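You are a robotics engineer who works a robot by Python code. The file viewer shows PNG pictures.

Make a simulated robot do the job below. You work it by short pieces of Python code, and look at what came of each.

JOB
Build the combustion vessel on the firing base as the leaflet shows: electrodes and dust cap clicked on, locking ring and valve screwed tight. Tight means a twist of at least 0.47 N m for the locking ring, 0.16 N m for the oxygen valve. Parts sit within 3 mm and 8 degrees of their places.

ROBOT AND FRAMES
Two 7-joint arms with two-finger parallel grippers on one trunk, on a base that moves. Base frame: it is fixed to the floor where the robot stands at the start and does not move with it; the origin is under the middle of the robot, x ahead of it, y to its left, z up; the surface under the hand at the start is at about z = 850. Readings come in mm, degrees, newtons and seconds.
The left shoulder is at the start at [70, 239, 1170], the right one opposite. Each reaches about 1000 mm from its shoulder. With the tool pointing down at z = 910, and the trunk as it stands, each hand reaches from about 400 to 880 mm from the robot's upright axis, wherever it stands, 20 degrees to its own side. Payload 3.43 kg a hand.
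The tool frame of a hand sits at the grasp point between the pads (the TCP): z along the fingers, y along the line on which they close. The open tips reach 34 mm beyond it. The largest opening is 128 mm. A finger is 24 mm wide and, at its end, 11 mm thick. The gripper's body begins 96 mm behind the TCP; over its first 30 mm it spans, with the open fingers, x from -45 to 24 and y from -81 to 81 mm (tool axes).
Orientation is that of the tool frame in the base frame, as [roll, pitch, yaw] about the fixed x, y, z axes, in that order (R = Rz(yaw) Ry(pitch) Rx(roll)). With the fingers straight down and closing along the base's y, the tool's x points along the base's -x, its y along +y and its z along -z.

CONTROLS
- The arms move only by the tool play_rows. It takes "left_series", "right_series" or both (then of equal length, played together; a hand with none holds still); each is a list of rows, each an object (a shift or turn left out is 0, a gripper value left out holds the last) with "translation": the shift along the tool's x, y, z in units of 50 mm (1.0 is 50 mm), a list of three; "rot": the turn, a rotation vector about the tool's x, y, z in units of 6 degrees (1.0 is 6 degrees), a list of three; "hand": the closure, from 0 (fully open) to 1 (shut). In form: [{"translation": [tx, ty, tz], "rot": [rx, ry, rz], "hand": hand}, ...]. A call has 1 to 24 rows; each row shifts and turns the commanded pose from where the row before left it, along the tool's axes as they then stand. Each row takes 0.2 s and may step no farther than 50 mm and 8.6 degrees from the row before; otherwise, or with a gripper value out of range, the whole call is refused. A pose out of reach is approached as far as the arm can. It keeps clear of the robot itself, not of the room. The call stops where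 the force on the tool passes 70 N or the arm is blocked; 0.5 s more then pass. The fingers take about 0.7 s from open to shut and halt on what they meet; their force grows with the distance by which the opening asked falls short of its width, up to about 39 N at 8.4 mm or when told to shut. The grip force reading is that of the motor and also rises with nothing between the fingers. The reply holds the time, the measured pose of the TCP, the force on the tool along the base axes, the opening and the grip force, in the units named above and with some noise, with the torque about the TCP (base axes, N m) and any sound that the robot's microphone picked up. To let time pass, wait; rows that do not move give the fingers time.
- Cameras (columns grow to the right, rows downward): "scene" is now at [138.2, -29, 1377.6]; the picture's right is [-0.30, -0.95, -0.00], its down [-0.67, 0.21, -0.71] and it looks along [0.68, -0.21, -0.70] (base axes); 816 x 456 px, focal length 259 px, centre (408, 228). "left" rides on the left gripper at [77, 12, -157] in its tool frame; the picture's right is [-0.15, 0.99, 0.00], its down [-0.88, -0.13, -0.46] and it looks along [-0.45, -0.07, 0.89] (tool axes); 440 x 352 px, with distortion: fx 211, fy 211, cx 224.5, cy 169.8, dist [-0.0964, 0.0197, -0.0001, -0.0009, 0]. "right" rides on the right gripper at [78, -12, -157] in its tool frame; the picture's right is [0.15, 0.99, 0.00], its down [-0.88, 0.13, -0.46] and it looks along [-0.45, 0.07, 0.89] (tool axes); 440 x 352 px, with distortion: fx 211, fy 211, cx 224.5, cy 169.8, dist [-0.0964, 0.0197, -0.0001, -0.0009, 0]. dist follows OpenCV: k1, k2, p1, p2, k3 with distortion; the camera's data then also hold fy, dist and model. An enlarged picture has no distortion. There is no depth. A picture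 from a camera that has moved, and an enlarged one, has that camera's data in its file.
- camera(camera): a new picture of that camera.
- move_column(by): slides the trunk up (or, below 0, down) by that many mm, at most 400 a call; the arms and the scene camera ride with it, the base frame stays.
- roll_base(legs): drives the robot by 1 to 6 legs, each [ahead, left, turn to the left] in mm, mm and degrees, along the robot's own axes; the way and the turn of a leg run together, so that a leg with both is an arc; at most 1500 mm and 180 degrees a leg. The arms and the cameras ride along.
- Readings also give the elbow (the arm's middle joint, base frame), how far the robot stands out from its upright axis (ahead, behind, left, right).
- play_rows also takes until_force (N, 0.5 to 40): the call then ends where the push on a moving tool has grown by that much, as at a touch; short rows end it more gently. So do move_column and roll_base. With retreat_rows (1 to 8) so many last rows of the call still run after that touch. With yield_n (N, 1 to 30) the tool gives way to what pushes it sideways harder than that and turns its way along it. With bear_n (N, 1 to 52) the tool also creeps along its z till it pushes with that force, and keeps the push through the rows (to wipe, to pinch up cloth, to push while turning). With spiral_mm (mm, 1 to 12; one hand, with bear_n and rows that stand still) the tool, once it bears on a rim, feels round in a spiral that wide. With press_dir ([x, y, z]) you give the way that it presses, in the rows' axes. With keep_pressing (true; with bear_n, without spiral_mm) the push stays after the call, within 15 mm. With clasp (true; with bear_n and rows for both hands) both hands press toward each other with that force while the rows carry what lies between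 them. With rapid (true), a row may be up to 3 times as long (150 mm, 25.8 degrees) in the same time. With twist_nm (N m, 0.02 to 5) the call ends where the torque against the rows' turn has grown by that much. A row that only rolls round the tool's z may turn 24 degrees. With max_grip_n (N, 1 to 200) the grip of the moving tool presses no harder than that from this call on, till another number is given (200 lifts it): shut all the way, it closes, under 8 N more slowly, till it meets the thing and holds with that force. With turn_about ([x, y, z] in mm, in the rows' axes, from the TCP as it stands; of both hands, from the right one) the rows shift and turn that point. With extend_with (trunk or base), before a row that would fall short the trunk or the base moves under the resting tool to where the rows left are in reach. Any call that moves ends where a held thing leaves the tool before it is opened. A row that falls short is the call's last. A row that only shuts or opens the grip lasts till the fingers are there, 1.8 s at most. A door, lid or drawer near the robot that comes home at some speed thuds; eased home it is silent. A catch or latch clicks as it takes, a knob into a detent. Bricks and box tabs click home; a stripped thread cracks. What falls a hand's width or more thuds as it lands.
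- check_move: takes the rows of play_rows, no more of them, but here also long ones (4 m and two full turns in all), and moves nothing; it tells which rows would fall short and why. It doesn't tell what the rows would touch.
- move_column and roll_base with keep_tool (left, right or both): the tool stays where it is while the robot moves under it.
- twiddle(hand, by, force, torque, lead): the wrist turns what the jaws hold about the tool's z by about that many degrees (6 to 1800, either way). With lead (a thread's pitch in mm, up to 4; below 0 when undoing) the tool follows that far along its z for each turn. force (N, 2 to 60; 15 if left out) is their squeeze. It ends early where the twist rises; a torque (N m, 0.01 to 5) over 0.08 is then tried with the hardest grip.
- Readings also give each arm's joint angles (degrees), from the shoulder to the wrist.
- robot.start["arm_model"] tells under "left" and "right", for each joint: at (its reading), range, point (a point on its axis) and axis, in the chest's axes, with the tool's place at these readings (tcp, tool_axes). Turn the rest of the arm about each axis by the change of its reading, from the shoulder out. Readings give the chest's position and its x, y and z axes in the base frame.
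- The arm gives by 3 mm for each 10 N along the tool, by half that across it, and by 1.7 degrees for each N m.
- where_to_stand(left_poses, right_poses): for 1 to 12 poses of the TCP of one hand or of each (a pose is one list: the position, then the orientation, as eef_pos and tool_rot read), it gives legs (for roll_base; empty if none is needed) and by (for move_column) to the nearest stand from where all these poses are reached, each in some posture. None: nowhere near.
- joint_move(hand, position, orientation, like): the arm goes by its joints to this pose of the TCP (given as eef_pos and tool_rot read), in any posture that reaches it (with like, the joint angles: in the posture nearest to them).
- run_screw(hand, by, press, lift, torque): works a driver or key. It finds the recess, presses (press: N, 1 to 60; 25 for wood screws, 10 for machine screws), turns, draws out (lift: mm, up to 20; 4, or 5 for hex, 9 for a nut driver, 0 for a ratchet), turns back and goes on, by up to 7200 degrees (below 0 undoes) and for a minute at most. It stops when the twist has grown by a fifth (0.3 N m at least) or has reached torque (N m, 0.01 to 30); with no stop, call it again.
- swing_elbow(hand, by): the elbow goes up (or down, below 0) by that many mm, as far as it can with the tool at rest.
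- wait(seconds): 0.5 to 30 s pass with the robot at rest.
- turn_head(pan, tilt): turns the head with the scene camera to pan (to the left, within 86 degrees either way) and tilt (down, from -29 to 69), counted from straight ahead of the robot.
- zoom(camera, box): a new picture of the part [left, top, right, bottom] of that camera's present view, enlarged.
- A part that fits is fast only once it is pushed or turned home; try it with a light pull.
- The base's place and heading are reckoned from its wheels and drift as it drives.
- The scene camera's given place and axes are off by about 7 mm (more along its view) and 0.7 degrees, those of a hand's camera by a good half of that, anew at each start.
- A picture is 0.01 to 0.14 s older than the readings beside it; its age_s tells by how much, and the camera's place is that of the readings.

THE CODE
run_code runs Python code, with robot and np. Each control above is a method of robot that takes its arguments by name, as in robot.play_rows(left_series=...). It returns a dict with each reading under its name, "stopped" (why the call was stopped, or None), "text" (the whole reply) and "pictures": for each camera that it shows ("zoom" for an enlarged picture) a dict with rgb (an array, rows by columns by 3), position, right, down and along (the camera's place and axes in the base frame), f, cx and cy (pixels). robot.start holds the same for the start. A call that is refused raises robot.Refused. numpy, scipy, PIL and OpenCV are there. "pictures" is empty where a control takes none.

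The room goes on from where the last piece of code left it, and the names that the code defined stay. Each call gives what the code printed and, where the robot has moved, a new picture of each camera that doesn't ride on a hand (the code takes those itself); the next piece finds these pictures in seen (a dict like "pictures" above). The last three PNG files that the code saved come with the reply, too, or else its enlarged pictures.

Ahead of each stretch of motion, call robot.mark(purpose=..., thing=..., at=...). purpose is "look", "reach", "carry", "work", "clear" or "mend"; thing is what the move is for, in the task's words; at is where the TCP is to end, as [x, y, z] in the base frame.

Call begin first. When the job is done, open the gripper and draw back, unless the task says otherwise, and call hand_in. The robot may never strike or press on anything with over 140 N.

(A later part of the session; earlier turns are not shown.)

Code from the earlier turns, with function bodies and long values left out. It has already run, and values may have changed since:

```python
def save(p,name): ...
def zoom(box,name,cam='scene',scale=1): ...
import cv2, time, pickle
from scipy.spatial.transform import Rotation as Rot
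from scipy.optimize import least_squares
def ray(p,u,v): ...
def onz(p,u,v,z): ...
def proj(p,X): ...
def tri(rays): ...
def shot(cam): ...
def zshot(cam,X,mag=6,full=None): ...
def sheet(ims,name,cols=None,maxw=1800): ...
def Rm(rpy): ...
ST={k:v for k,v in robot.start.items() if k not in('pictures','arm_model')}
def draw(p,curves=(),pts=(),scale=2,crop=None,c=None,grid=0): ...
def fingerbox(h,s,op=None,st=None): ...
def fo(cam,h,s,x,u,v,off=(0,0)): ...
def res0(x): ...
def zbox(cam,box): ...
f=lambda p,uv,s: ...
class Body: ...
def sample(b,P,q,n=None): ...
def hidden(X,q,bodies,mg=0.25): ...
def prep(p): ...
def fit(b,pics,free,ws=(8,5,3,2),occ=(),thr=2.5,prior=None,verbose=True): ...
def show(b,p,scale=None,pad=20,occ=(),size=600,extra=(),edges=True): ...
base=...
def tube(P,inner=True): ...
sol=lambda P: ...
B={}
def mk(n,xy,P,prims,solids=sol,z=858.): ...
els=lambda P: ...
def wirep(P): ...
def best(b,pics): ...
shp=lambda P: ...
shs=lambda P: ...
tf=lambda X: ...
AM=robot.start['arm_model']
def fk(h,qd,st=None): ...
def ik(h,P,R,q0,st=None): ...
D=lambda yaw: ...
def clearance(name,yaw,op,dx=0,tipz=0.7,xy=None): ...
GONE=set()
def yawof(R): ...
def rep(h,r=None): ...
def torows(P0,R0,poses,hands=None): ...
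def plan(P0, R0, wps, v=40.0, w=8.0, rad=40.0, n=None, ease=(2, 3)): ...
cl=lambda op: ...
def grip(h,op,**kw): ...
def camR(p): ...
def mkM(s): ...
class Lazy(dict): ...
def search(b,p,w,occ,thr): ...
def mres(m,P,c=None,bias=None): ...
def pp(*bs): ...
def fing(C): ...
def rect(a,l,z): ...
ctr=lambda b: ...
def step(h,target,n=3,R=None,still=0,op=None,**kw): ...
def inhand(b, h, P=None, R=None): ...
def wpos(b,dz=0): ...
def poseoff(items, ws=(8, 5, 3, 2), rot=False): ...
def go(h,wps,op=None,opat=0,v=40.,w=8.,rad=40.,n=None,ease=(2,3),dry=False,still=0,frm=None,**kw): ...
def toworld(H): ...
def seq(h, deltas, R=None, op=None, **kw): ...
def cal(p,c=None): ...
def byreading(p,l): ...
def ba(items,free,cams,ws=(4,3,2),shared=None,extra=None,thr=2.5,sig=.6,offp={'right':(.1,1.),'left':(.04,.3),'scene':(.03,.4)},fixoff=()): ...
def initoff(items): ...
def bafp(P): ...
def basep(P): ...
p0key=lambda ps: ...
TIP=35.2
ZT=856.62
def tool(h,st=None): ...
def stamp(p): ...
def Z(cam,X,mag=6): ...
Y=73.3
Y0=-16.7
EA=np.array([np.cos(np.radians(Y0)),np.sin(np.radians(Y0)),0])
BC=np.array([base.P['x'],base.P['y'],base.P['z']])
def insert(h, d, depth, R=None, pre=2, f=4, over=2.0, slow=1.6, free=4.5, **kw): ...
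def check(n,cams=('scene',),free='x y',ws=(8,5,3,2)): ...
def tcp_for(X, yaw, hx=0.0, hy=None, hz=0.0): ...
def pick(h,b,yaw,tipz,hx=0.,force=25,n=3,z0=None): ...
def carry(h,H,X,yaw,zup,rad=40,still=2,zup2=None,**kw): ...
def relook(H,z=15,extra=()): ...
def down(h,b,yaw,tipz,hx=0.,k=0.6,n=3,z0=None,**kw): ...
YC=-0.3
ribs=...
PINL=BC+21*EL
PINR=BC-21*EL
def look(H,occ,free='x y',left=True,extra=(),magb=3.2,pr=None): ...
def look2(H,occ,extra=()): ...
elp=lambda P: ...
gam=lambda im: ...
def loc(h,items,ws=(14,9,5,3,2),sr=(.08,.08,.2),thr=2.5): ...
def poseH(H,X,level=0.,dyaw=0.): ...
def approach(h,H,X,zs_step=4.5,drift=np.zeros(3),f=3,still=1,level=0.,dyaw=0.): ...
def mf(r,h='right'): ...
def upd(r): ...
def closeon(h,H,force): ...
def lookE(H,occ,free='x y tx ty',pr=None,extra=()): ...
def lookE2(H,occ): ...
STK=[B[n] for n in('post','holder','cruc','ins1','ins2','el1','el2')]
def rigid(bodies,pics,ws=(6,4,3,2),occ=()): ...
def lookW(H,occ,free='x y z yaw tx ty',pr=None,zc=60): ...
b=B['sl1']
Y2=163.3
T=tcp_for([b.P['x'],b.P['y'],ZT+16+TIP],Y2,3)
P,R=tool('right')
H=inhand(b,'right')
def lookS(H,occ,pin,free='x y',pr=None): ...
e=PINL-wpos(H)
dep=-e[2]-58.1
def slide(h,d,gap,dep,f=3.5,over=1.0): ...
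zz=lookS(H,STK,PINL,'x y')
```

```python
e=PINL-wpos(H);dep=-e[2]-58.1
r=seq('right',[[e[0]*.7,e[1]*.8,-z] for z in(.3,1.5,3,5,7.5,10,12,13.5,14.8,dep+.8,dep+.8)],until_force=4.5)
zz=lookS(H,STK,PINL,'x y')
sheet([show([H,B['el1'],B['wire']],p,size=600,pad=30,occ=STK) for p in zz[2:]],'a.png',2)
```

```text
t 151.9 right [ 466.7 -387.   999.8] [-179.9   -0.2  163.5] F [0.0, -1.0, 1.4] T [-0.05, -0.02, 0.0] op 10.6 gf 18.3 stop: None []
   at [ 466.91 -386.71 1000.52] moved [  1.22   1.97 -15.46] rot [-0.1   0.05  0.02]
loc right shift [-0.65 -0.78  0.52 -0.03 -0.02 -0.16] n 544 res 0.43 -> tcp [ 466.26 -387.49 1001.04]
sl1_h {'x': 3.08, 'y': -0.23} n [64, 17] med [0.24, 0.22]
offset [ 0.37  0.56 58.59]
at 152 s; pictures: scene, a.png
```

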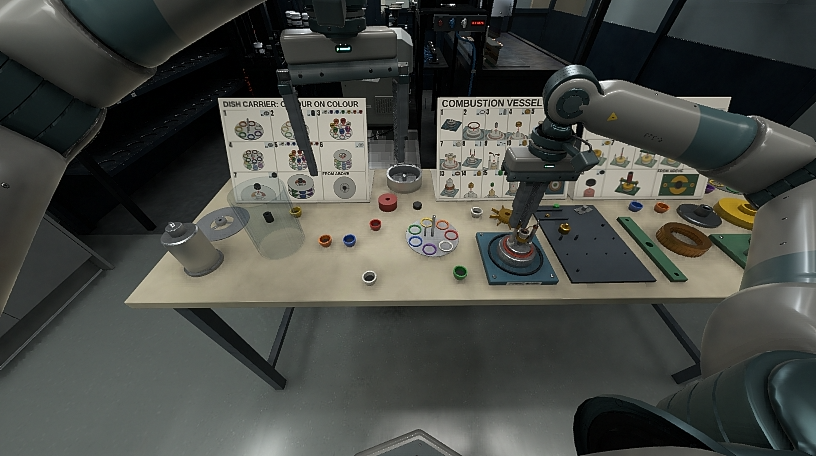

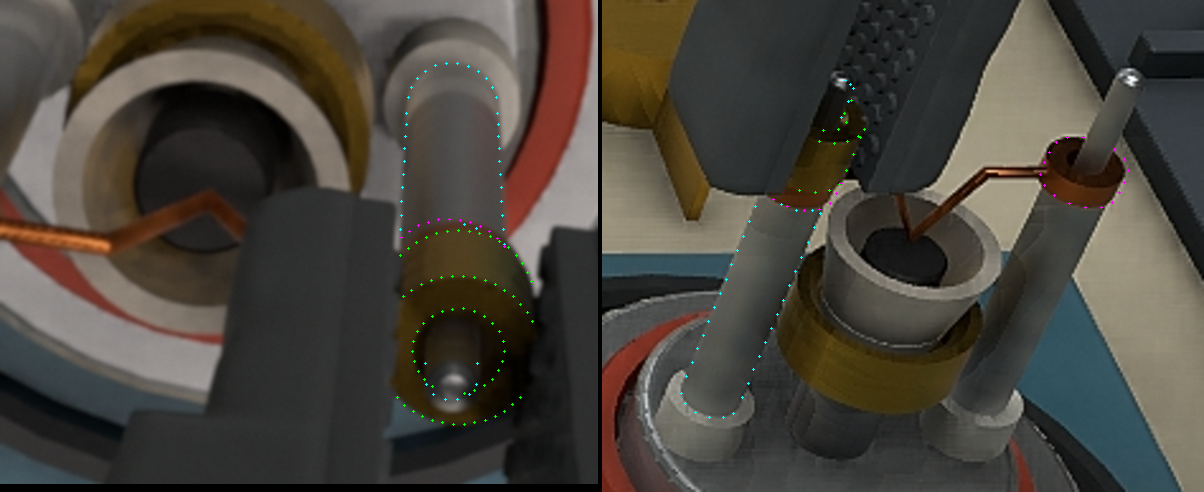

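```python
robot.mark(purpose='clear',thing='brass sleeve',at=list(tool('right')[0]*[1,1,0]+[0,0,1030]))
grip('right',22,max_grip_n=200)
B['sl1'].P.update(x=PINL[0],y=PINL[1],z=BC[2]+58.1);STK.append(B['sl1'])
b=B['sl2'];b.P.update(r=6.02,h=9.86,ri=3.45);T=tcp_for([b.P['x'],b.P['y'],ZT+16+TIP],Y2,6.5)
robot.mark(purpose='reach',thing='brass sleeve',at=[T[0],T[1],ZT+2+TIP])
P,R=tool('right')
r=go('right',[([P[0],P[1],1048],Y2),([T[0],T[1],1025],Y2),(T,Y2)],rad=[20,45],still=2)
zz=[Z('right',ctr(b),5),Z('right',ctr(B['valve']),6),Z('right',BC+[0,-30,-30],2.5),Z('scene',BC+[0,0,35]),Z('left',BC+[0,0,35],4.5)]
loc('right',[(b,zz[0]),(ribs[0],zz[0]),(B['valve'],zz[1]),(base,zz[2],STK)]);pp(inhand(b,'right'));loc('left',[(b_,zz[4],STK) for b_ in(base,B['cruc'],B['el1'])],sr=(.02,.02,.02))
fit(B['sl1'],zz[3:],'x y z',ws=(3,2),occ=STK);print(wpos(B['sl1'])-PINL)
sheet([gam(show([b]+ribs,zz[0],pad=100)),show([B['wire'],B['sl1']],zz[3],pad=50),show([B['wire'],B['sl1']],zz[4],pad=50)],'a.png',3)
```

```text
t 152.7 right [ 466.2 -386.8  999.3] [-179.9    0.1  163.1] F [0.2, 0.9, -0.8] T [0.02, -0.02, 0.01] op 22.7 gf 0.0 stop: None []
t 155.5 right [ 561.2 -589.6  906.9] [-179.8    0.   163.2] F [-1.0, -0.6, -0.6] T [0.0, 0.02, -0.02] op 22.7 gf 0.0 stop: None []
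   at [ 561.41 -589.    907.53] err [-0.45 -1.02 -0.29] rot [-0.14  0.03 -0.11] rows 14
loc right shift [ 0.15 -0.11  0.45 -0.04 -0.07 -0.07] n 370 res 0.35 -> tcp [ 561.57 -589.11  907.98]
sl2_h {'yaw': np.float64(-162.81), 'x': np.float64(6.62), 'y': np.float64(-1.59), 'z': np.float64(-51.35), 'r': 6.02, 'h': 9.86, 'ri': 3.45}
loc left shift [ 0.27 -0.71 -0.3   0.   -0.    0.  ] n 331 res 0.21 -> tcp [ 519.32  -61.32 1177.89]
sl1 {'x': 463.13, 'y': -386.51, 'z': 964.53} n [37, 25] med [0.22, 0.22]
[ 0.21  0.48 58.49]
at 156 s; pictures: scene, a.png
```

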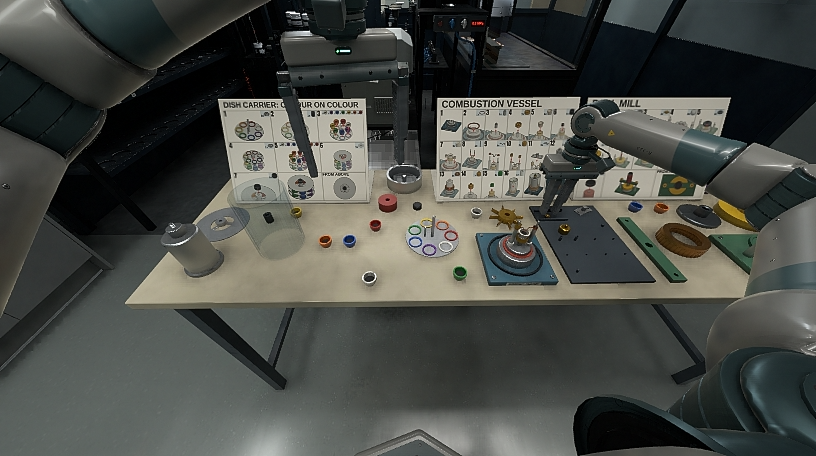

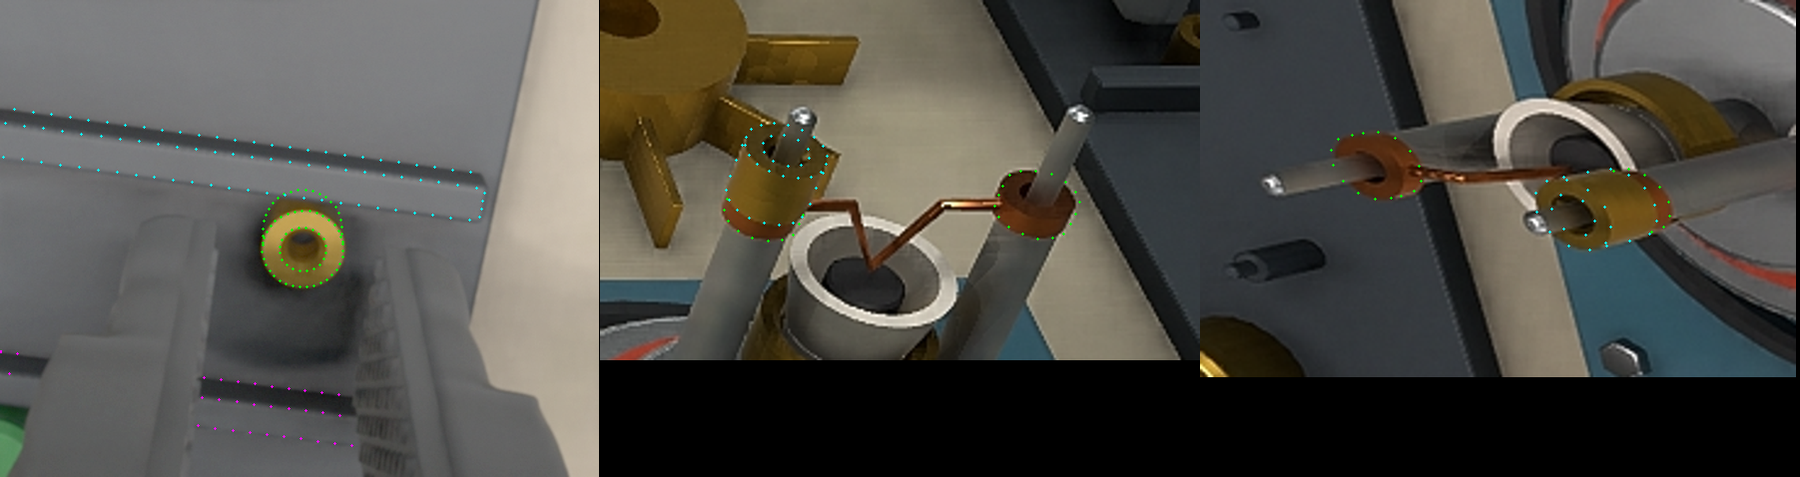

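```python
down('right',b,Y2,1.8,hx=6.7,k=.8,n=4,until_force=3)
zz=[Z('right',ctr(b),5),Z('right',ctr(B['valve']),6),Z('right',BC+[0,-30,-30],2.5)]
loc('right',[(b,zz[0]),(ribs[0],zz[0]),(B['valve'],zz[1]),(base,zz[2],STK)]);H=inhand(b,'right');pp(H)
assert abs(H.P['y'])<3 and -39.5<H.P['z']<-35 and H.P['x']<8.3
grip('right',0,max_grip_n=15);GONE.add('sl2');H.P['y']=YC
T=tcp_for(PINR+[0,0,80],Y2,H.P['x'],None,H.P['z']);P,R=tool('right')
robot.mark(purpose='carry',thing='brass sleeve',at=[T[0],T[1],T[2]-22])
r=go('right',[(P*[1,1,0]+8*EA+[0,0,1048],Y2),([T[0],T[1],1048],Y2),(T,Y2)],rad=[50,14],still=2,ease=(4,3))
B['wire'].P.update(x=B['wire'].P['x']+.1,y=B['wire'].P['y']+.5)
zz=lookS(H,STK,PINR,'x y z')
sheet([show([H,B['el2'],B['wire']],p,size=600,pad=30,occ=STK) for p in zz[1:]],'a.png',3)
```

```text
t 156.8 right [ 560.9 -587.2  893.4] [-179.9    0.   163.7] F [-0.1, 0.3, -0.4] T [0.01, -0.02, -0.02] op 22.7 gf 0.1 stop: None []
   at [ 561.62 -587.47  893.67] err [-0.44  0.58  0.05]
loc right shift [-0.48 -0.04 -0.22 -0.03 -0.07 -0.07] n 358 res 0.39 -> tcp [ 561.14 -587.5   893.45]
sl2_h {'yaw': np.float64(-163.3), 'x': np.float64(5.69), 'y': np.float64(-0.12), 'z': np.float64(-36.83), 'r': 6.02, 'h': 9.86, 'ri': 3.45}
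t 157.9 right [ 560.9 -587.5  893.2] [179.8  -0.1 163.6] F [-0.7, 0.3, -0.2] T [-0.01, -0.01, 0.03] op 11.0 gf 16.1 stop: None []
t 160.9 right [ 457.3 -429.8 1023.6] [179.9   0.2 163.2] F [-0.1, -0.8, 0.1] T [0.03, 0.0, 0.01] op 10.9 gf 16.1 stop: None []
   at [ 457.29 -430.3  1023.72] err [ 1.07 -1.17  0.85] rot [ 0.09 -0.15 -0.12] rows 15
loc right shift [-1.37 -0.71  0.96 -0.03 -0.02  0.04] n 599 res 0.55 -> tcp [ 455.92 -431.01 1024.68]
sl2_h {'x': 6.06, 'y': -0.32, 'z': -36.23} n [65, 21] med [0.34, 0.25]
offset [-0.53 -1.71 82.39]
at 161 s; pictures: scene, a.png
```

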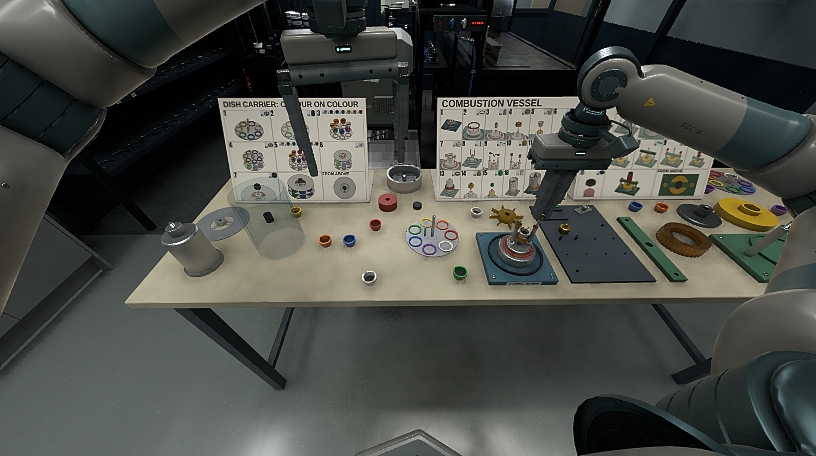

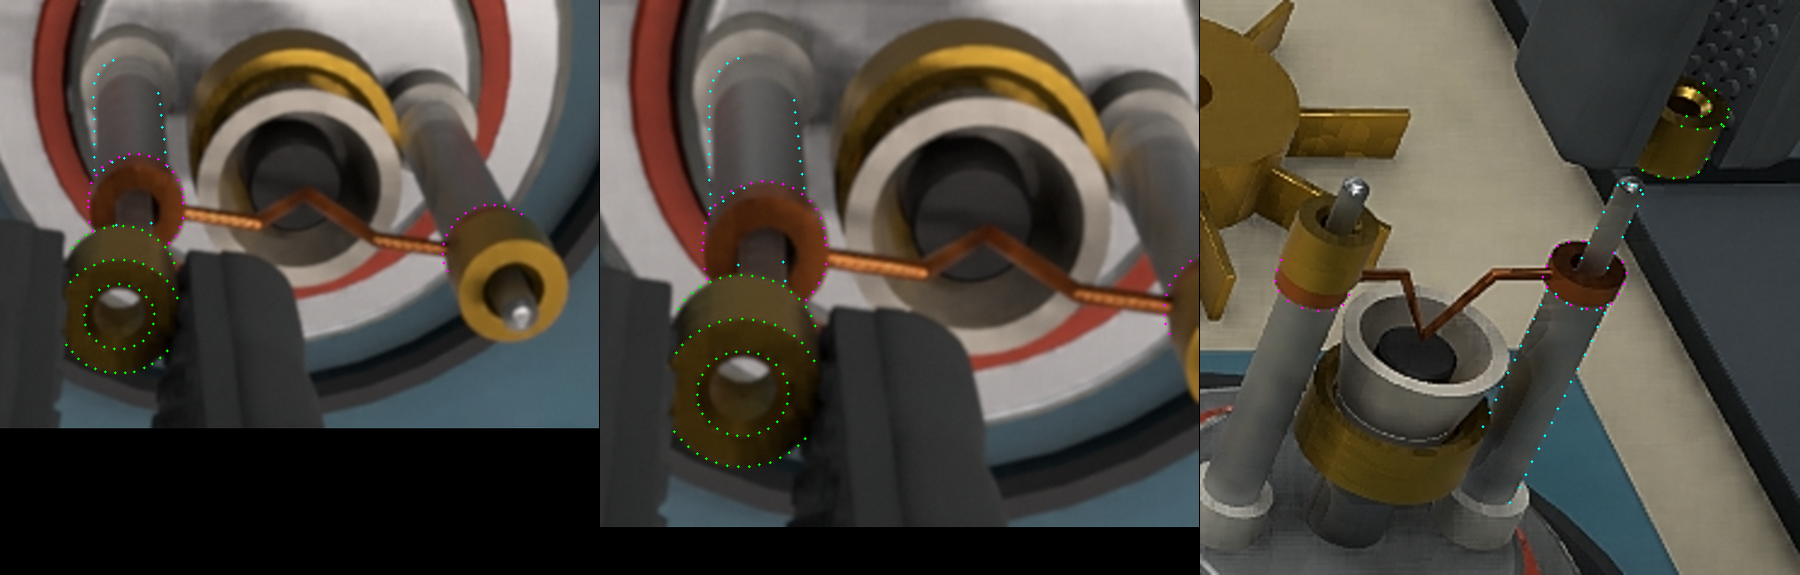

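```python
B['el2'].P.update(x=PINR[0],y=PINR[1],z=BC[2]+8,tx=0,ty=0);B['el1'].P.update(x=PINL[0],y=PINL[1],z=BC[2]+8,tx=0,ty=0)
e=PINR-wpos(H);dz=-e[2]-77.5
r=seq('right',[[e[0]*.7,e[1]*.85,-dz*k] for k in(.35,.75,1,1)],until_force=3)
zz=lookS(H,STK,PINR,'x y');e=PINR-wpos(H)
if np.hypot(e[0],e[1])<1.1:
    r=slide('right',[e[0]*.7,e[1]*.7],max(-e[2]-75.6,1.5),-e[2]-58.2,f=4.5,over=.8)
    zz=lookS(H,STK,PINR,'x y')
sheet([show([H,B['el2'],B['wire']],p,size=600,pad=30,occ=STK) for p in zz[2:]],'a.png',2)
```

```text
t 162.1 right [ 458.3 -427.5 1018.6] [179.9   0.2 163.2] F [-0.1, -0.8, -0.6] T [0.0, -0.04, -0.01] op 10.9 gf 16.1 stop: None []
   at [ 458.17 -427.45 1018.71] moved [ 2.25  3.55 -5.97] rot [ 0.04 -0.01 -0.06]
loc right shift [-1.33 -1.03  0.2   0.01  0.03  0.04] n 591 res 0.47 -> tcp [ 456.83 -428.48 1018.91]
sl2_h {'x': 6.06, 'y': -0.29} n [62, 20] med [0.28, 0.78]
offset [ 0.37  0.83 76.63]
t 164.9 right [ 457.3 -428.4  999.8] [180.    0.2 163.2] F [0.4, -0.6, 1.1] T [-0.06, -0.04, -0.01] op 10.9 gf 15.6 stop: None []
   at [ 457.84 -428.25  999.68] moved [  1.01   0.23 -19.23] rot [-0.08  0.05 -0.02]
loc right shift [-1.08 -0.41  0.93  0.01  0.02  0.05] n 588 res 0.47 -> tcp [ 456.76 -428.66 1000.61]
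sl2_h {'x': 6.14, 'y': -0.29} n [67, 18] med [0.33, 0.21]
offset [ 0.16  0.62 58.33]
at 165 s; pictures: scene, a.png
```

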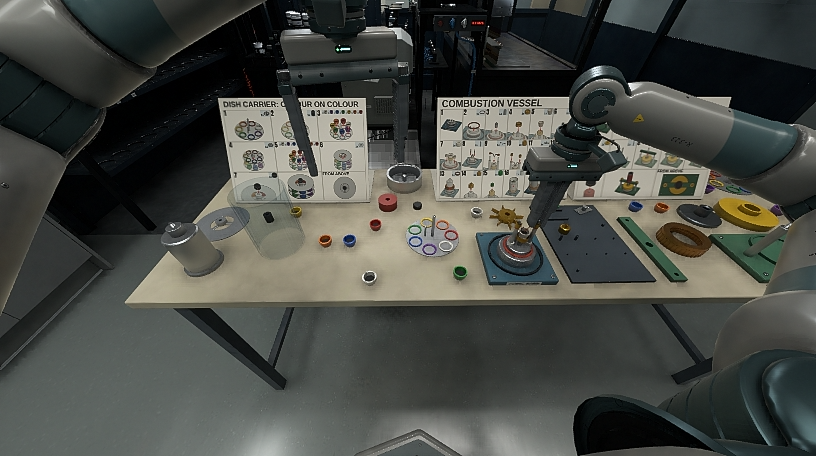

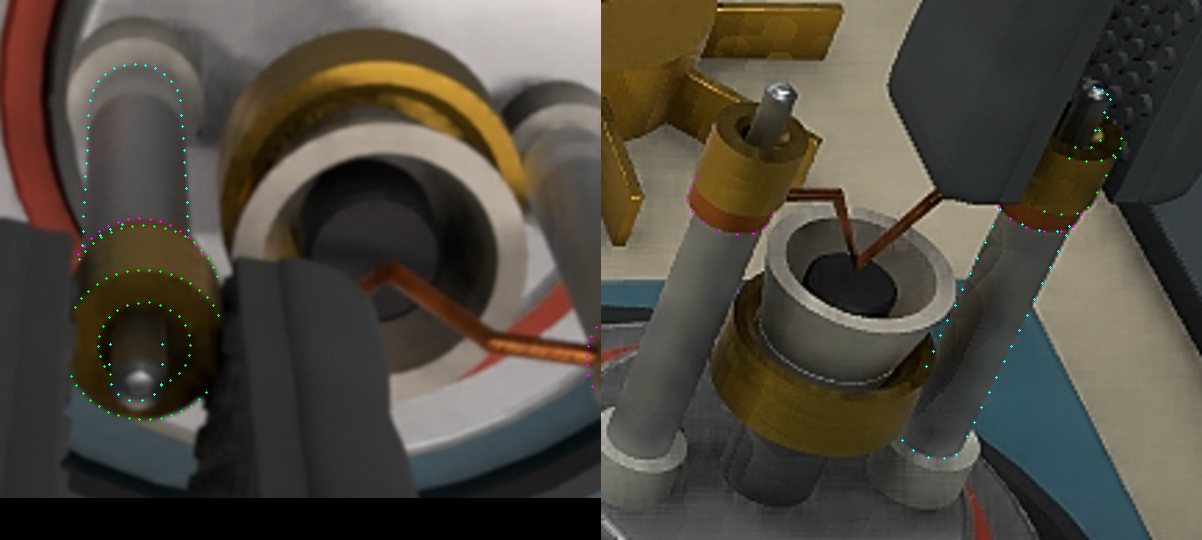

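```python
robot.mark(purpose='clear',thing='brass sleeve',at=list(tool('right')[0]*[1,1,0]+[0,0,1030]))
grip('right',22,max_grip_n=200)
B['sl2'].P.update(x=PINR[0],y=PINR[1],z=BC[2]+58.3);STK.append(B['sl2'])
b=B['baffle'];YB=90+b.P['yaw'];T=tcp_for([b.P['x'],b.P['y'],ZT+22+TIP],YB,0)
robot.mark(purpose='reach',thing='baffle plate',at=[T[0],T[1],ZT+4+TIP])
P,R=tool('right')
r=go('right',[([P[0],P[1],1045],Y2),([T[0],T[1],990],YB),(T,YB)],rad=[20,45],still=2)
zz=[Z('right',ctr(b),5),Z('right',ctr(B['valve']),6),Z('right',ctr(B['cap']),5),Z('scene',BC+[0,0,35]),Z('left',BC+[0,0,35],4.5)]
loc('right',[(b,zz[0]),(ribs[1],zz[2]),(B['valve'],zz[1]),(B['cap'],zz[2])]);pp(inhand(b,'right'));loc('left',[(b_,zz[4],STK) for b_ in(base,B['cruc'],B['el1'])],sr=(.02,.02,.02))
for n in('sl1','sl2','wire'):fit(B[n],zz[3:],'x y z',ws=(3,2),occ=STK);print(wpos(B[n])-BC,tf(wpos(B[n])))
sheet([gam(show([b],zz[0],pad=50)),show([B['sl2'],B['sl1']],zz[3],pad=50),show([B['sl2'],B['sl1']],zz[4],pad=50)],'a.png',3)
```

```text
t 165.5 right [ 457.6 -428.3  999.5] [179.9   0.1 163.2] F [-0.2, -0.9, 0.0] T [0.01, 0.02, -0.04] op 21.7 gf 0.1 stop: None []
t 168.8 right [ 547.9 -713.   912.6] [179.9   0.1  96.6] F [0.0, 0.2, 0.4] T [0.02, 0.01, -0.01] op 21.7 gf 0.0 stop: None []
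   at [ 548.31 -712.48  912.64] err [-2.39  1.2  -1.18] rot [-0.04 -0.13 -0.13] rows 16
loc right shift [ 0.59 -0.28 -0.83  0.01 -0.01 -0.03] n 277 res 0.7 -> tcp [ 548.9  -712.76  911.82]
baffle_h {'yaw': np.float64(-89.84), 'x': np.float64(-1.07), 'y': np.float64(-1.85), 'z': np.float64(-55.2), 'a': 11.84, 'l': 25.85, 'h': 2.38, 'r': 28.0, 'rh': 2.87, 'sp': 20.94, 'rk': 5.89, 'hk': 15.6}
loc left shift [ 0.15 -0.74 -0.29  0.    0.    0.  ] n 328 res 0.2 -> tcp [ 519.3   -61.36 1177.91]
sl1 {'x': 463.05, 'y': -386.52, 'z': 964.51} n [37, 24] med [0.2, 0.15]
[ 6.16 20.58 58.47] [-0.01 21.48]
sl2 {'x': 450.88, 'y': -426.73, 'z': 964.27} n [38, 23] med [0.2, 0.36]
[ -6.01 -19.63  58.22] [ -0.12 -20.53]
wire {'x': 457.41, 'y': -406.78, 'z': 960.22} n [20, 18] med [0.15, 0.27]
[ 0.52  0.32 54.17] [0.41 0.46]
at 169 s; pictures: scene, a.png
```

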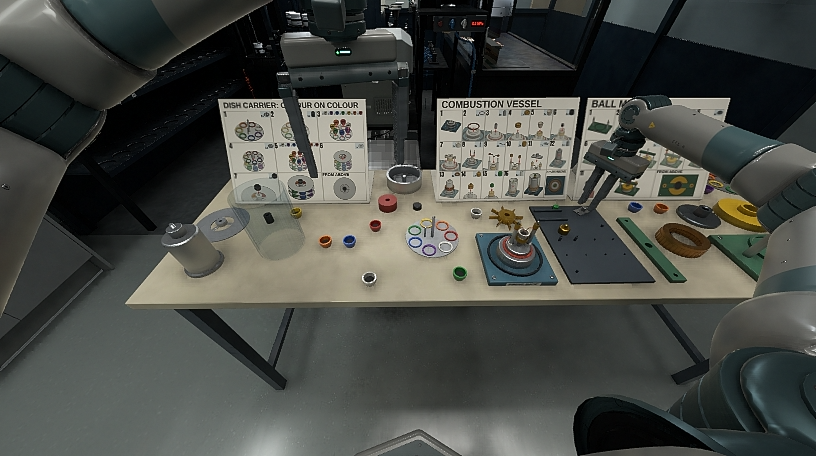

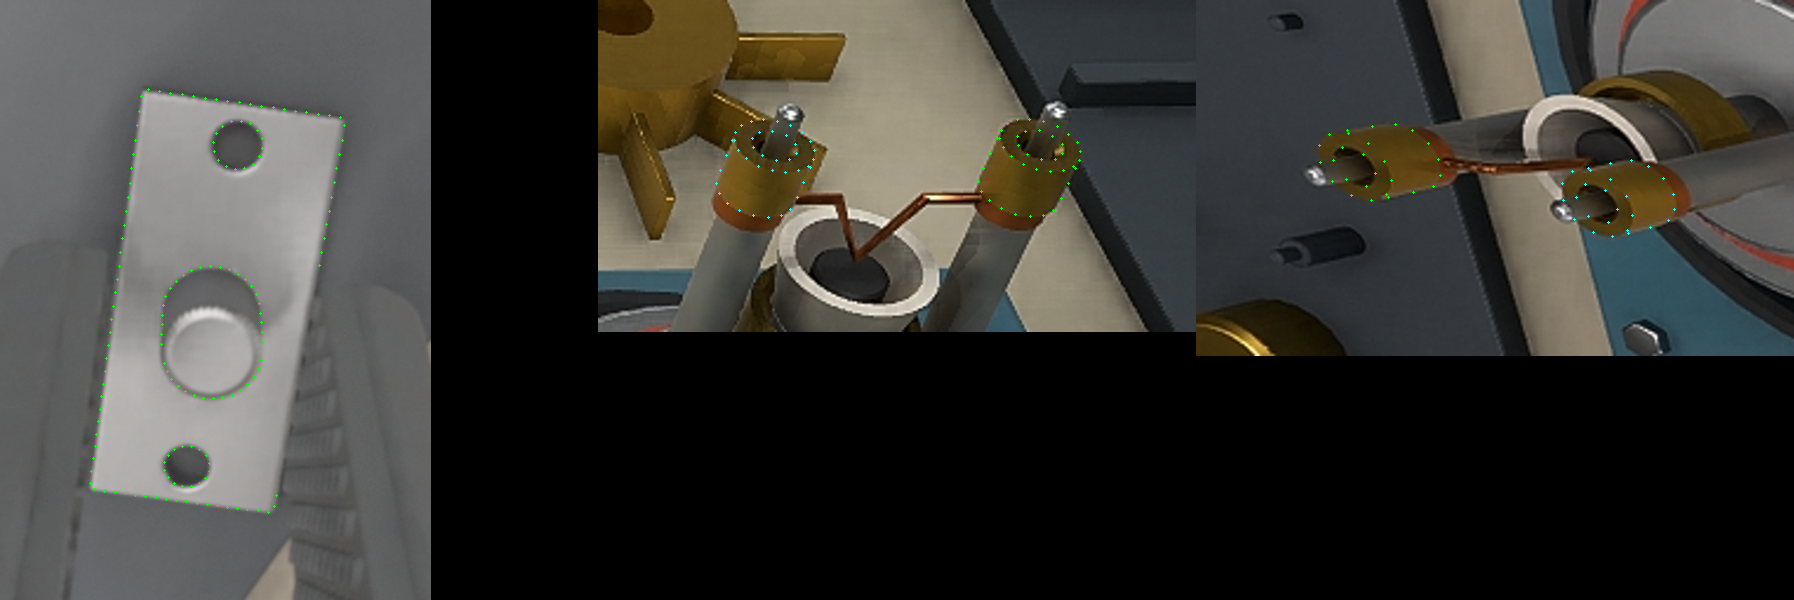

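```python
down('right',b,YB,4.3,k=.75,n=4)
zz=[Z('right',ctr(b),5),Z('right',ctr(B['valve']),6),Z('right',ctr(B['cap']),5)]
loc('right',[(b,zz[0]),(ribs[1],zz[2]),(B['valve'],zz[1])]);H=inhand(b,'right');pp(H)
assert abs(H.P['y'])<3 and -42<H.P['z']<-37.5
grip('right',0,max_grip_n=20);GONE.add('baffle');H.P['y']=YC
z0=Z('right',wpos(H,5),5);fit(H,[z0],'x y z yaw',ws=(8,5,3,2),prior={'z':.4})
YP=Y0-H.P['yaw']
robot.mark(purpose='carry',thing='baffle plate',at=list(tcp_for(BC+[0,0,68.3],YP,H.P['x'],None,H.P['z'])))
r=carry('right',H,BC+[0,0,81],YP,1052,rad=[50,14],still=2)
def lookB(H,occ,free='x y z yaw tx ty'):
    zz=[Z('right',BC+[0,0,5],3.0),Z('right',BC+[0,0,65],4.5),Z('left',BC+[0,0,50],4),Z('scene',BC+[0,0,55])]
    o2=occ+[H];loc('right',[(base,zz[0],o2)]+[(B[n],zz[1],o2) for n in('el1','sl1','ins1')])
    loc('left',[(b_,zz[2],o2) for b_ in(base,B['cruc'],B['el1'],B['sl1'])],sr=(.02,.02,.02))
    fit(H,zz[1:],free,ws=(6,4,3,2),occ=occ,prior={'z':.5,'tx':1,'ty':1});W=toworld(H)
    print('centre',wpos(H)-BC,'yaw',(W.P['yaw']-Y0+90)%180-90,'tilt',W.P['tx'],W.P['ty']);return zz
H.solids=lambda P:[(P['rk'],0,P['hk']-.5)]+[(11.5,0,2.2,0,l) for l in(-14,-7,0,7,14)]
zz=lookB(H,STK)
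sheet([show([H,B['el1'],B['el2']],p,size=600,pad=30,occ=STK) for p in zz[1:]],'a.png',3)
```

```text
t 170.0 right [ 550.6 -713.3  898.4] [179.8   0.   96.6] F [0.5, -0.2, -0.4] T [-0.02, -0.03, 0.0] op 21.7 gf 0.0 stop: None []
   at [ 551.03 -713.38  897.97] err [0.33 0.29 1.84]
loc right shift [-0.04  0.57 -1.3  -0.01 -0.01 -0.05] n 213 res 0.66 -> tcp [ 551.   -712.81  896.67]
baffle_h {'yaw': np.float64(-89.83), 'x': np.float64(-0.8), 'y': np.float64(0.21), 'z': np.float64(-40.05), 'a': 11.84, 'l': 25.85, 'h': 2.38, 'r': 28.0, 'rh': 2.87, 'sp': 20.94, 'rk': 5.89, 'hk': 15.6}
t 171.1 right [ 550.6 -713.6  898.6] [179.9   0.   96.6] F [0.6, -0.6, 2.0] T [-0.06, -0.01, 0.01] op 10.7 gf 19.0 stop: None []
baffle_h {'x': -0.74, 'y': -0.37, 'z': -41.01, 'yaw': -89.79} n [101] med [0.23]
t 174.7 right [ 456.3 -407.5 1028.4] [-180.    -0.1   73.7] F [0.2, -0.1, -0.6] T [0.0, -0.02, -0.01] op 10.7 gf 18.7 stop: None []
   at [ 455.79 -407.19 1028.48] err [-0.95 -0.92  0.42] rot [ 0.12 -0.01  0.49] rows 17
loc right shift [-0.01 -0.17  1.55 -0.04  0.02  0.02] n 419 res 0.34 -> tcp [ 455.79 -407.36 1030.03]
loc left shift [ 0.19 -0.85 -0.4   0.   -0.    0.  ] n 318 res 0.2 -> tcp [ 519.06  -61.52 1178.01]
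baffle_h {'x': -0.82, 'y': -0.45, 'z': -41.18, 'yaw': -89.51, 'tx': -0.11, 'ty': -0.38} n [88, 26, 38] med [0.31, 0.5, 0.33]
centre [-0.9  -1.12 82.8 ] yaw 0.7965599264344263 tilt 0.4098144258921568 -0.20512394243075543
at 175 s; pictures: scene, a.png
```

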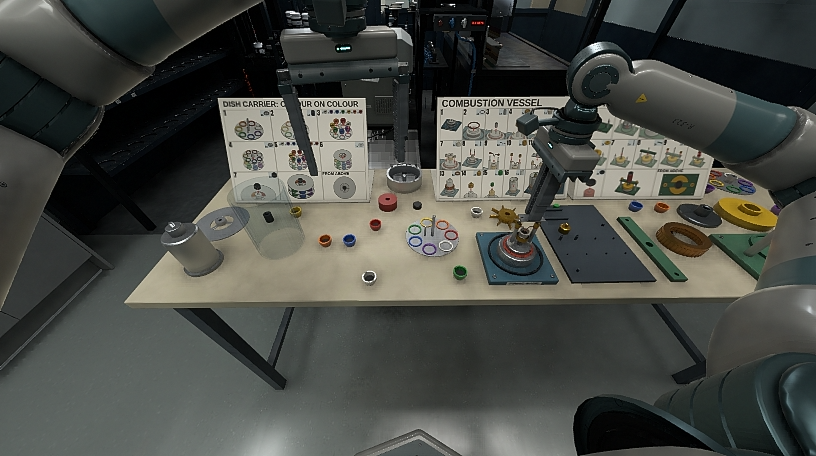

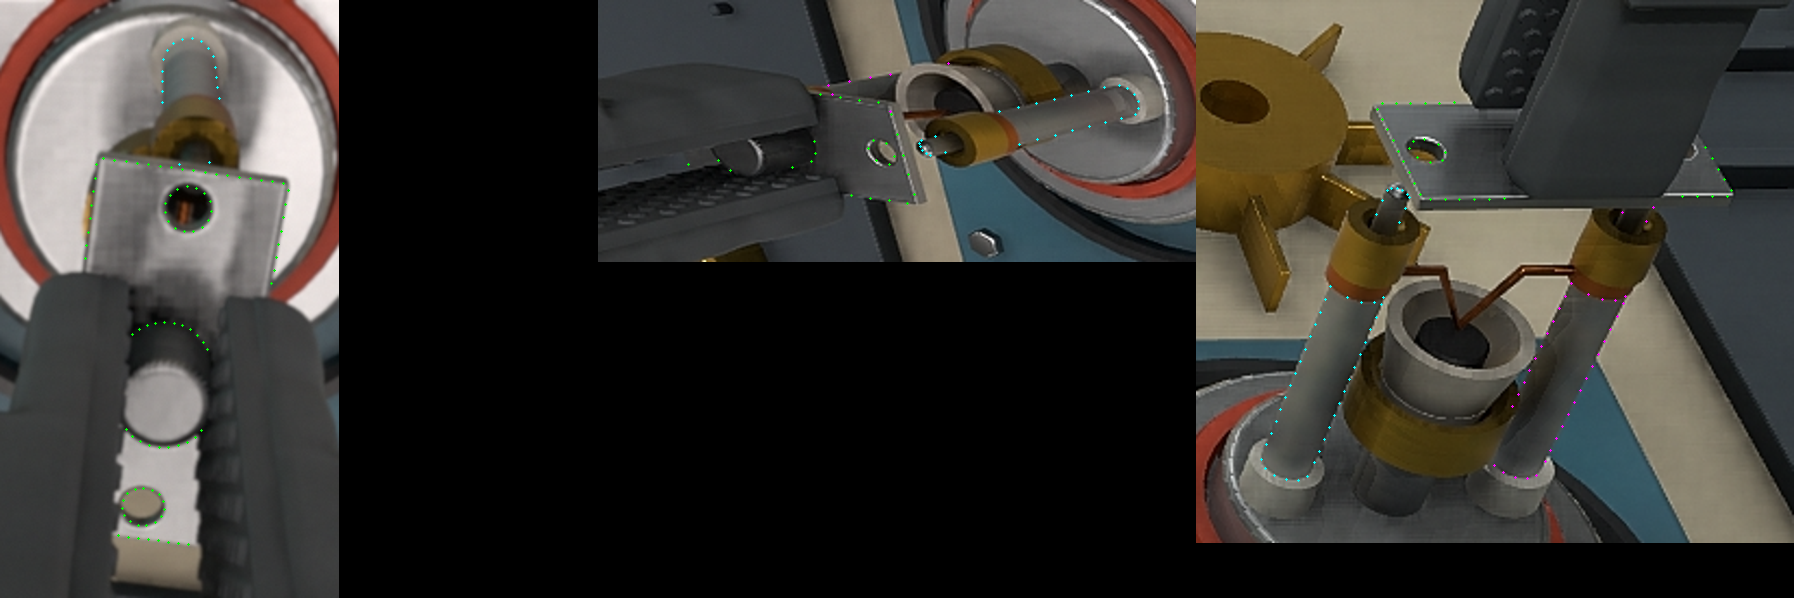

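```python
T,R=poseH(H,BC+[0,0,77.6],0,-.75);d=T-tool('right')[0];d[:2]*=.65
r=seq('right',[[d[0],d[1],d[2]*k] for k in(.35,.75,1,1)],R=R,until_force=3)
zz=lookB(H,STK);e=BC-wpos(H)
if np.hypot(e[0],e[1])<1.1:
    r=slide('right',[e[0]*.7,e[1]*.7],max(-e[2]-75.6,1.5),-e[2]-68.3,f=4,over=.8)
    zz=lookB(H,STK)
sheet([show([H,B['el1'],B['el2']],p,size=600,pad=30,occ=STK) for p in zz[1:]],'a.png',3)
```

```text
t 175.6 right [ 457.9 -407.6 1022.4] [-179.9    0.    72.6] F [0.4, 0.0, -0.4] T [0.03, 0.01, -0.03] op 10.7 gf 18.9 stop: None []
   at [ 457.88 -406.68 1022.81] moved [ 2.09  0.69 -7.21] rot [ 0.06  0.06 -0.22]
loc right shift [-0.29 -0.06  1.54 -0.01  0.02  0.  ] n 403 res 0.34 -> tcp [ 457.59 -406.74 1024.35]
loc left shift [ 0.27 -0.57 -0.21  0.   -0.    0.  ] n 308 res 0.2 -> tcp [ 519.32  -61.18 1178.04]
baffle_h {'x': -0.8, 'y': -0.49, 'z': -41.2, 'yaw': -89.59, 'tx': -0.72, 'ty': -0.3} n [87, 26, 38] med [0.25, 0.54, 0.23]
centre [ 0.86 -0.46 77.11] yaw -0.2505073638924955 tilt 0.2069830792787717 -0.6873142026915483
t 178.0 right [ 456.9 -406.5 1016. ] [-179.9    0.    72.6] F [-0.6, -0.6, 0.9] T [0.02, 0.0, 0.01] op 10.7 gf 19.0 stop: stopped in row 9 (right hand): the force on the tool changed by as much as was asked; the commanded pose now lies on the row's line, as far along as the tool got []
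   at [ 456.3  -406.29 1015.47] moved [-1.29  0.45 -8.88] rot [ 0.   -0.01 -0.05]
loc right shift [ 0.04  0.11  0.31 -0.01  0.01  0.02] n 392 res 0.36 -> tcp [ 456.34 -406.18 1015.78]
loc left shift [ 0.27 -0.59 -0.23  0.   -0.    0.  ] n 300 res 0.22 -> tcp [ 519.26  -61.39 1177.86]
baffle_h {'x': -0.86, 'y': -0.48, 'z': -41.29, 'yaw': -89.49, 'tx': -0.72, 'ty': -0.3} n [87, 24, 36] med [0.31, 0.48, 0.24]
centre [-0.41  0.04 68.45] yaw -0.18105917970757446 tilt 0.19509011271524784 -0.6992796751038841
at 178 s; pictures: scene, a.png
```

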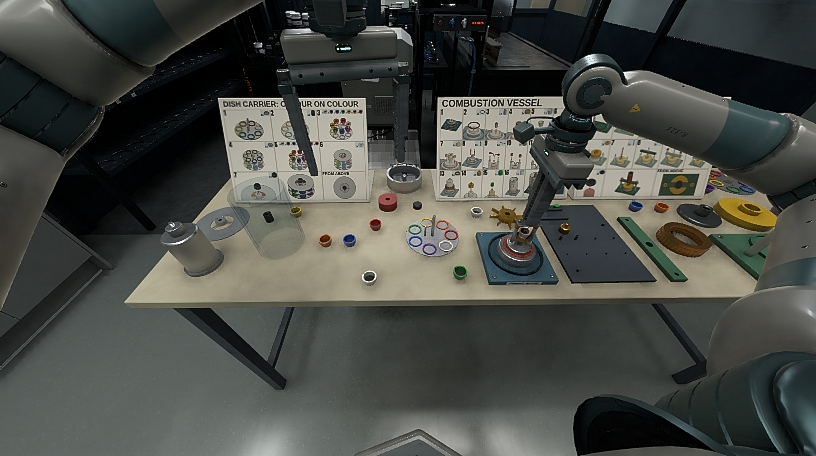

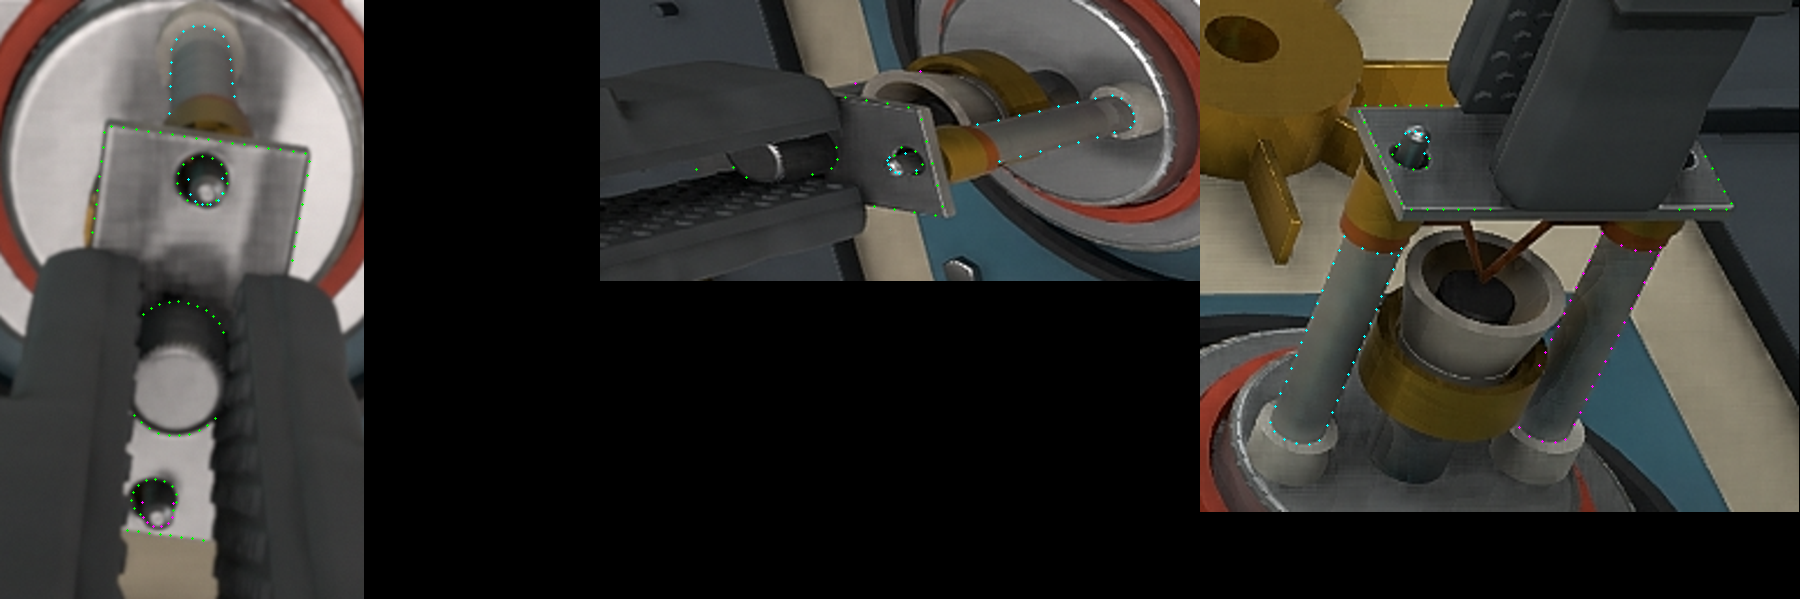

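```python
def ikm(h,P,R,q0,st):
    rg=np.array(AM[h]['range']);mid=rg.mean(1);hw=(rg[:,1]-rg[:,0])/2
    def f(x):
        p,r,_=fk(h,x,st);return np.r_[p-P,Rot.from_matrix(r@R.T).as_rotvec()*300,np.maximum(0,np.abs(x-mid)-(hw-25))*.02,(x-q0)*0.001]
    s=least_squares(f,np.clip(q0,rg[:,0]+1,rg[:,1]-1),bounds=(rg[:,0],rg[:,1]),max_nfev=40);x=s.x
    return x,np.linalg.norm(s.fun[:6]),np.minimum(x-rg[:,0],rg[:,1]-x)
ql=np.array(ST['left_joint angles']);qr=np.array([120,80,-115,100,-85,90,-90.])
TG=[('left',(673,336,940),170),('left',(673,336,1130),170),('left',(457,-407,1130),130),('left',(457,-407,983),130),('left',(689,154,1009),165),('left',(457,-407,1229),130),
('right',(370,-870,905),120),('right',(457,-407,1100),120),('right',(457,-407,940),120),('right',(583,-639,893),163),('right',(457,-407,1085),163)]
def stance(x,y,th,dz=0):
    Rz=Rot.from_euler('z',th,degrees=True).as_matrix();st={'chest axes':Rz.T,'chest position':np.array([x,y,1168+dz])+Rz@[4,-2,0]};out=[]
    for h,P,yw in TG:
        q,e,m=ikm(h,np.array(P,float),D(yw),ql if h=='left' else qr,st);out.append(-round(e) if e>1 else int(m.min()))
    return out
t=time.time()
for s_ in[(75,-150,0,0),(0,0,-17,0),(0,0,-25,0),(20,-70,-17,0),(10,-100,-12,0),(40,-100,-17,0),(40,-100,-17,80),(30,-130,-10,80),(20,-70,-22,80),(50,-60,-20,80)]:print(s_,'ahead',round(np.array(s_[:2])@EA[:2]),stance(*s_))
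print(time.time()-t)
```

```text
(75, -150, 0, 0) ahead 115 [9, 6, 5, 4, 20, 5, 24, 7, 0, 27, 6]
(0, 0, -17, 0) ahead 0 [23, 16, 1, 3, 15, -11, 19, 25, 31, 7, 24]
(0, 0, -25, 0) ahead 0 [24, 6, 12, 14, 18, 8, 16, 26, 32, 1, 25]
(20, -70, -17, 0) ahead 39 [17, 9, 13, 14, 17, 11, 29, 27, 24, 21, 26]
(10, -100, -12, 0) ahead 38 [12, 8, 11, 12, 17, 9, 27, 27, 21, 27, 26]
(40, -100, -17, 0) ahead 67 [14, 6, 17, 17, 21, 15, 28, 25, 19, 28, 24]
(40, -100, -17, 80) ahead 67 [14, 13, 17, 17, 20, 17, 26, 21, 20, 27, 20]
(30, -130, -10, 80) ahead 66 [9, 8, 13, 13, 19, 13, 24, 17, 16, 32, 16]
(20, -70, -22, 80) ahead 39 [17, 11, 20, 20, 22, 19, 32, 30, 29, 17, 26]
(50, -60, -20, 80) ahead 65 [21, 12, 15, 15, 21, 14, 29, 23, 22, 20, 22]
22.334863424301147
at 178 s; pictures: none, as the robot has not moved
```

```python
print(stance(20,-70,-22,0))
def go2(wl,wr,opl=None,opr=None,v=40.,w=8.,radl=40.,radr=40.,still=2,ease=(2,3),dry=False,**kw):
    cv=lambda wps:[(np.array(p,float),(D(r) if np.isscalar(r) else r)) for p,r in wps];S={};tl={h:tool(h) for h in('left','right')}
    n=max(len(plan(*tl['left'],cv(wl),v,w,radl,None,ease)),len(plan(*tl['right'],cv(wr),v,w,radr,None,ease)));E={}
    for h,wps,rad,ops in(('left',wl,radl,opl),('right',wr,radr,opr)):
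        poses=plan(*tl[h],cv(wps),v,w,rad,n,ease);poses+=[poses[-1]]*still;ops=ops or {};E[h]=poses[-1]
        S[h+'_series']=torows(*tl[h],poses,[cl(ops[k]) if k in ops else None for k in range(len(poses))])
    if dry:print(n,robot.check_move(**{k:v_[:24] for k,v_ in S.items()})['text']);return
    for k in range(0,n+still,24):
        r=upd(robot.play_rows(**{a:v_[k:k+24] for a,v_ in S.items()},**kw))
        if r['stopped']:break
    for h in E:rep(h);print('   err',tool(h)[0]-E[h][0])
    return r
c,ps=check('shell');print(tf(wpos(B['lock'])))
SH_=B['shell'];P,R=tool('right');Pl,Rl=tool('left')
WL=[([SH_.P['x'],SH_.P['y'],1130],180),([SH_.P['x'],SH_.P['y'],1004],180)];WR=[([P[0],P[1],1075],Y),([610,-600,1060],135)]
go2(WL,WR,radl=45,radr=25,dry=True)
```

```text
[17, 3, 19, 20, 21, 16, 32, 29, 28, 19, 27]
shell {'x': 673.0, 'y': 335.78} n [251] med [0.29]
   shift [-0.11 -0.09]
[  50.24 -468.69]
16 every row is in reach
at 178 s; pictures: scene, 733_zoom.png
```

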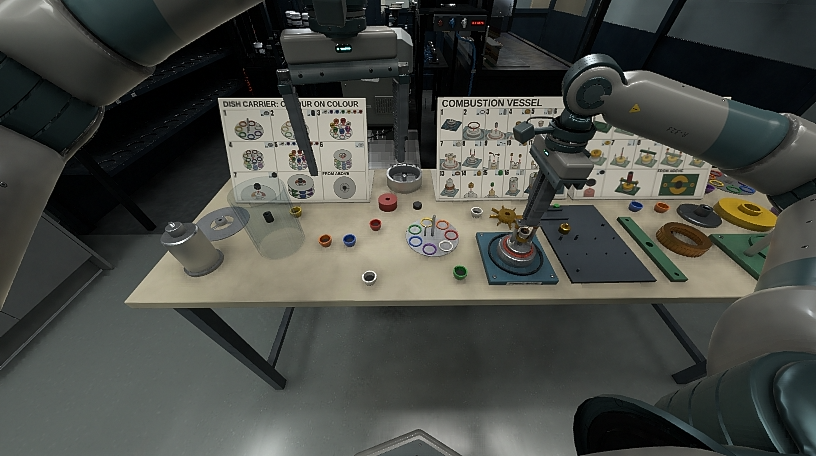

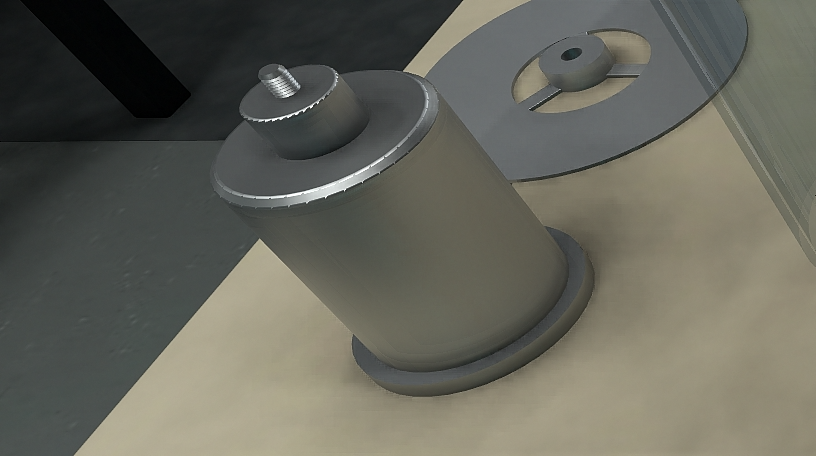

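```python
robot.mark(purpose='clear',thing='baffle plate',at=[610,-600,1060])
grip('right',24,max_grip_n=200)
B['baffle'].P.update(x=BC[0],y=BC[1],z=BC[2]+68.3,yaw=Y0)
robot.mark(purpose='reach',thing='vessel shell',at=[SH_.P['x'],SH_.P['y'],940])
go2(WL,WR,radl=45,radr=25,opl={6:94},opr={6:120})
zz=[Z('left',ctr(SH_),3),Z('scene',ctr(SH_),4),Z('scene',BC+[0,0,45],7),Z('left',ctr(B['shield']),1.6)]
loc('left',[(SH_,zz[0])]);pp(inhand(SH_,'left'))
fit(B['baffle'],[zz[2]],'x y yaw',ws=(4,3,2));print(wpos(B['baffle'])-BC)
sheet([show(SH_,zz[0],size=700),draw(zz[1],[fingerbox('left',1),fingerbox('left',-1)],scale=1),show([B['baffle'],B['cruc']],zz[2],size=700,pad=70),show(B['shield'],zz[3],size=700)],'a.png',2)
```

```text
t 178.7 right [ 455.7 -407.7 1013.6] [-179.8    0.    72.6] F [0.4, -0.1, 0.1] T [0.01, -0.01, 0.01] op 23.8 gf 0.0 stop: None []
t 183.0 left [ 673.2  336.7 1004.2] [-179.9    0.2  179.9] F [-0.2, 0.3, -0.7] T [0.04, 0.04, 0.0] op 94.0 gf 0.1 stop: None []
   err [0.31 0.34 0.32]
t 183.0 right [ 610.5 -598.3 1063.3] [179.9   0.1 134.9] F [0.3, -0.2, 0.3] T [0.03, -0.04, 0.01] op 119.4 gf 0.0 stop: None []
   err [0.66 1.6  1.92]
loc left shift [-0.83  0.39 -0.24 -0.02  0.02 -0.  ] n 209 res 0.28 -> tcp [ 672.59  336.6  1004.08]
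shell_h {'yaw': np.float64(-179.89), 'x': np.float64(-0.01), 'y': np.float64(0.62), 'z': np.float64(-153.31), 'rf': 41.95, 'hf': 7.85, 'r': 35.89, 'h': 107.34, 'rn': 14.69, 'hn': 127.9, 'rt': 2.88, 'ht': 139.55}
baffle {'x': 456.4, 'y': -406.83, 'yaw': -16.97} n [111] med [0.28]
[-0.49  0.27 68.3 ]
at 183 s; pictures: scene, a.png
```

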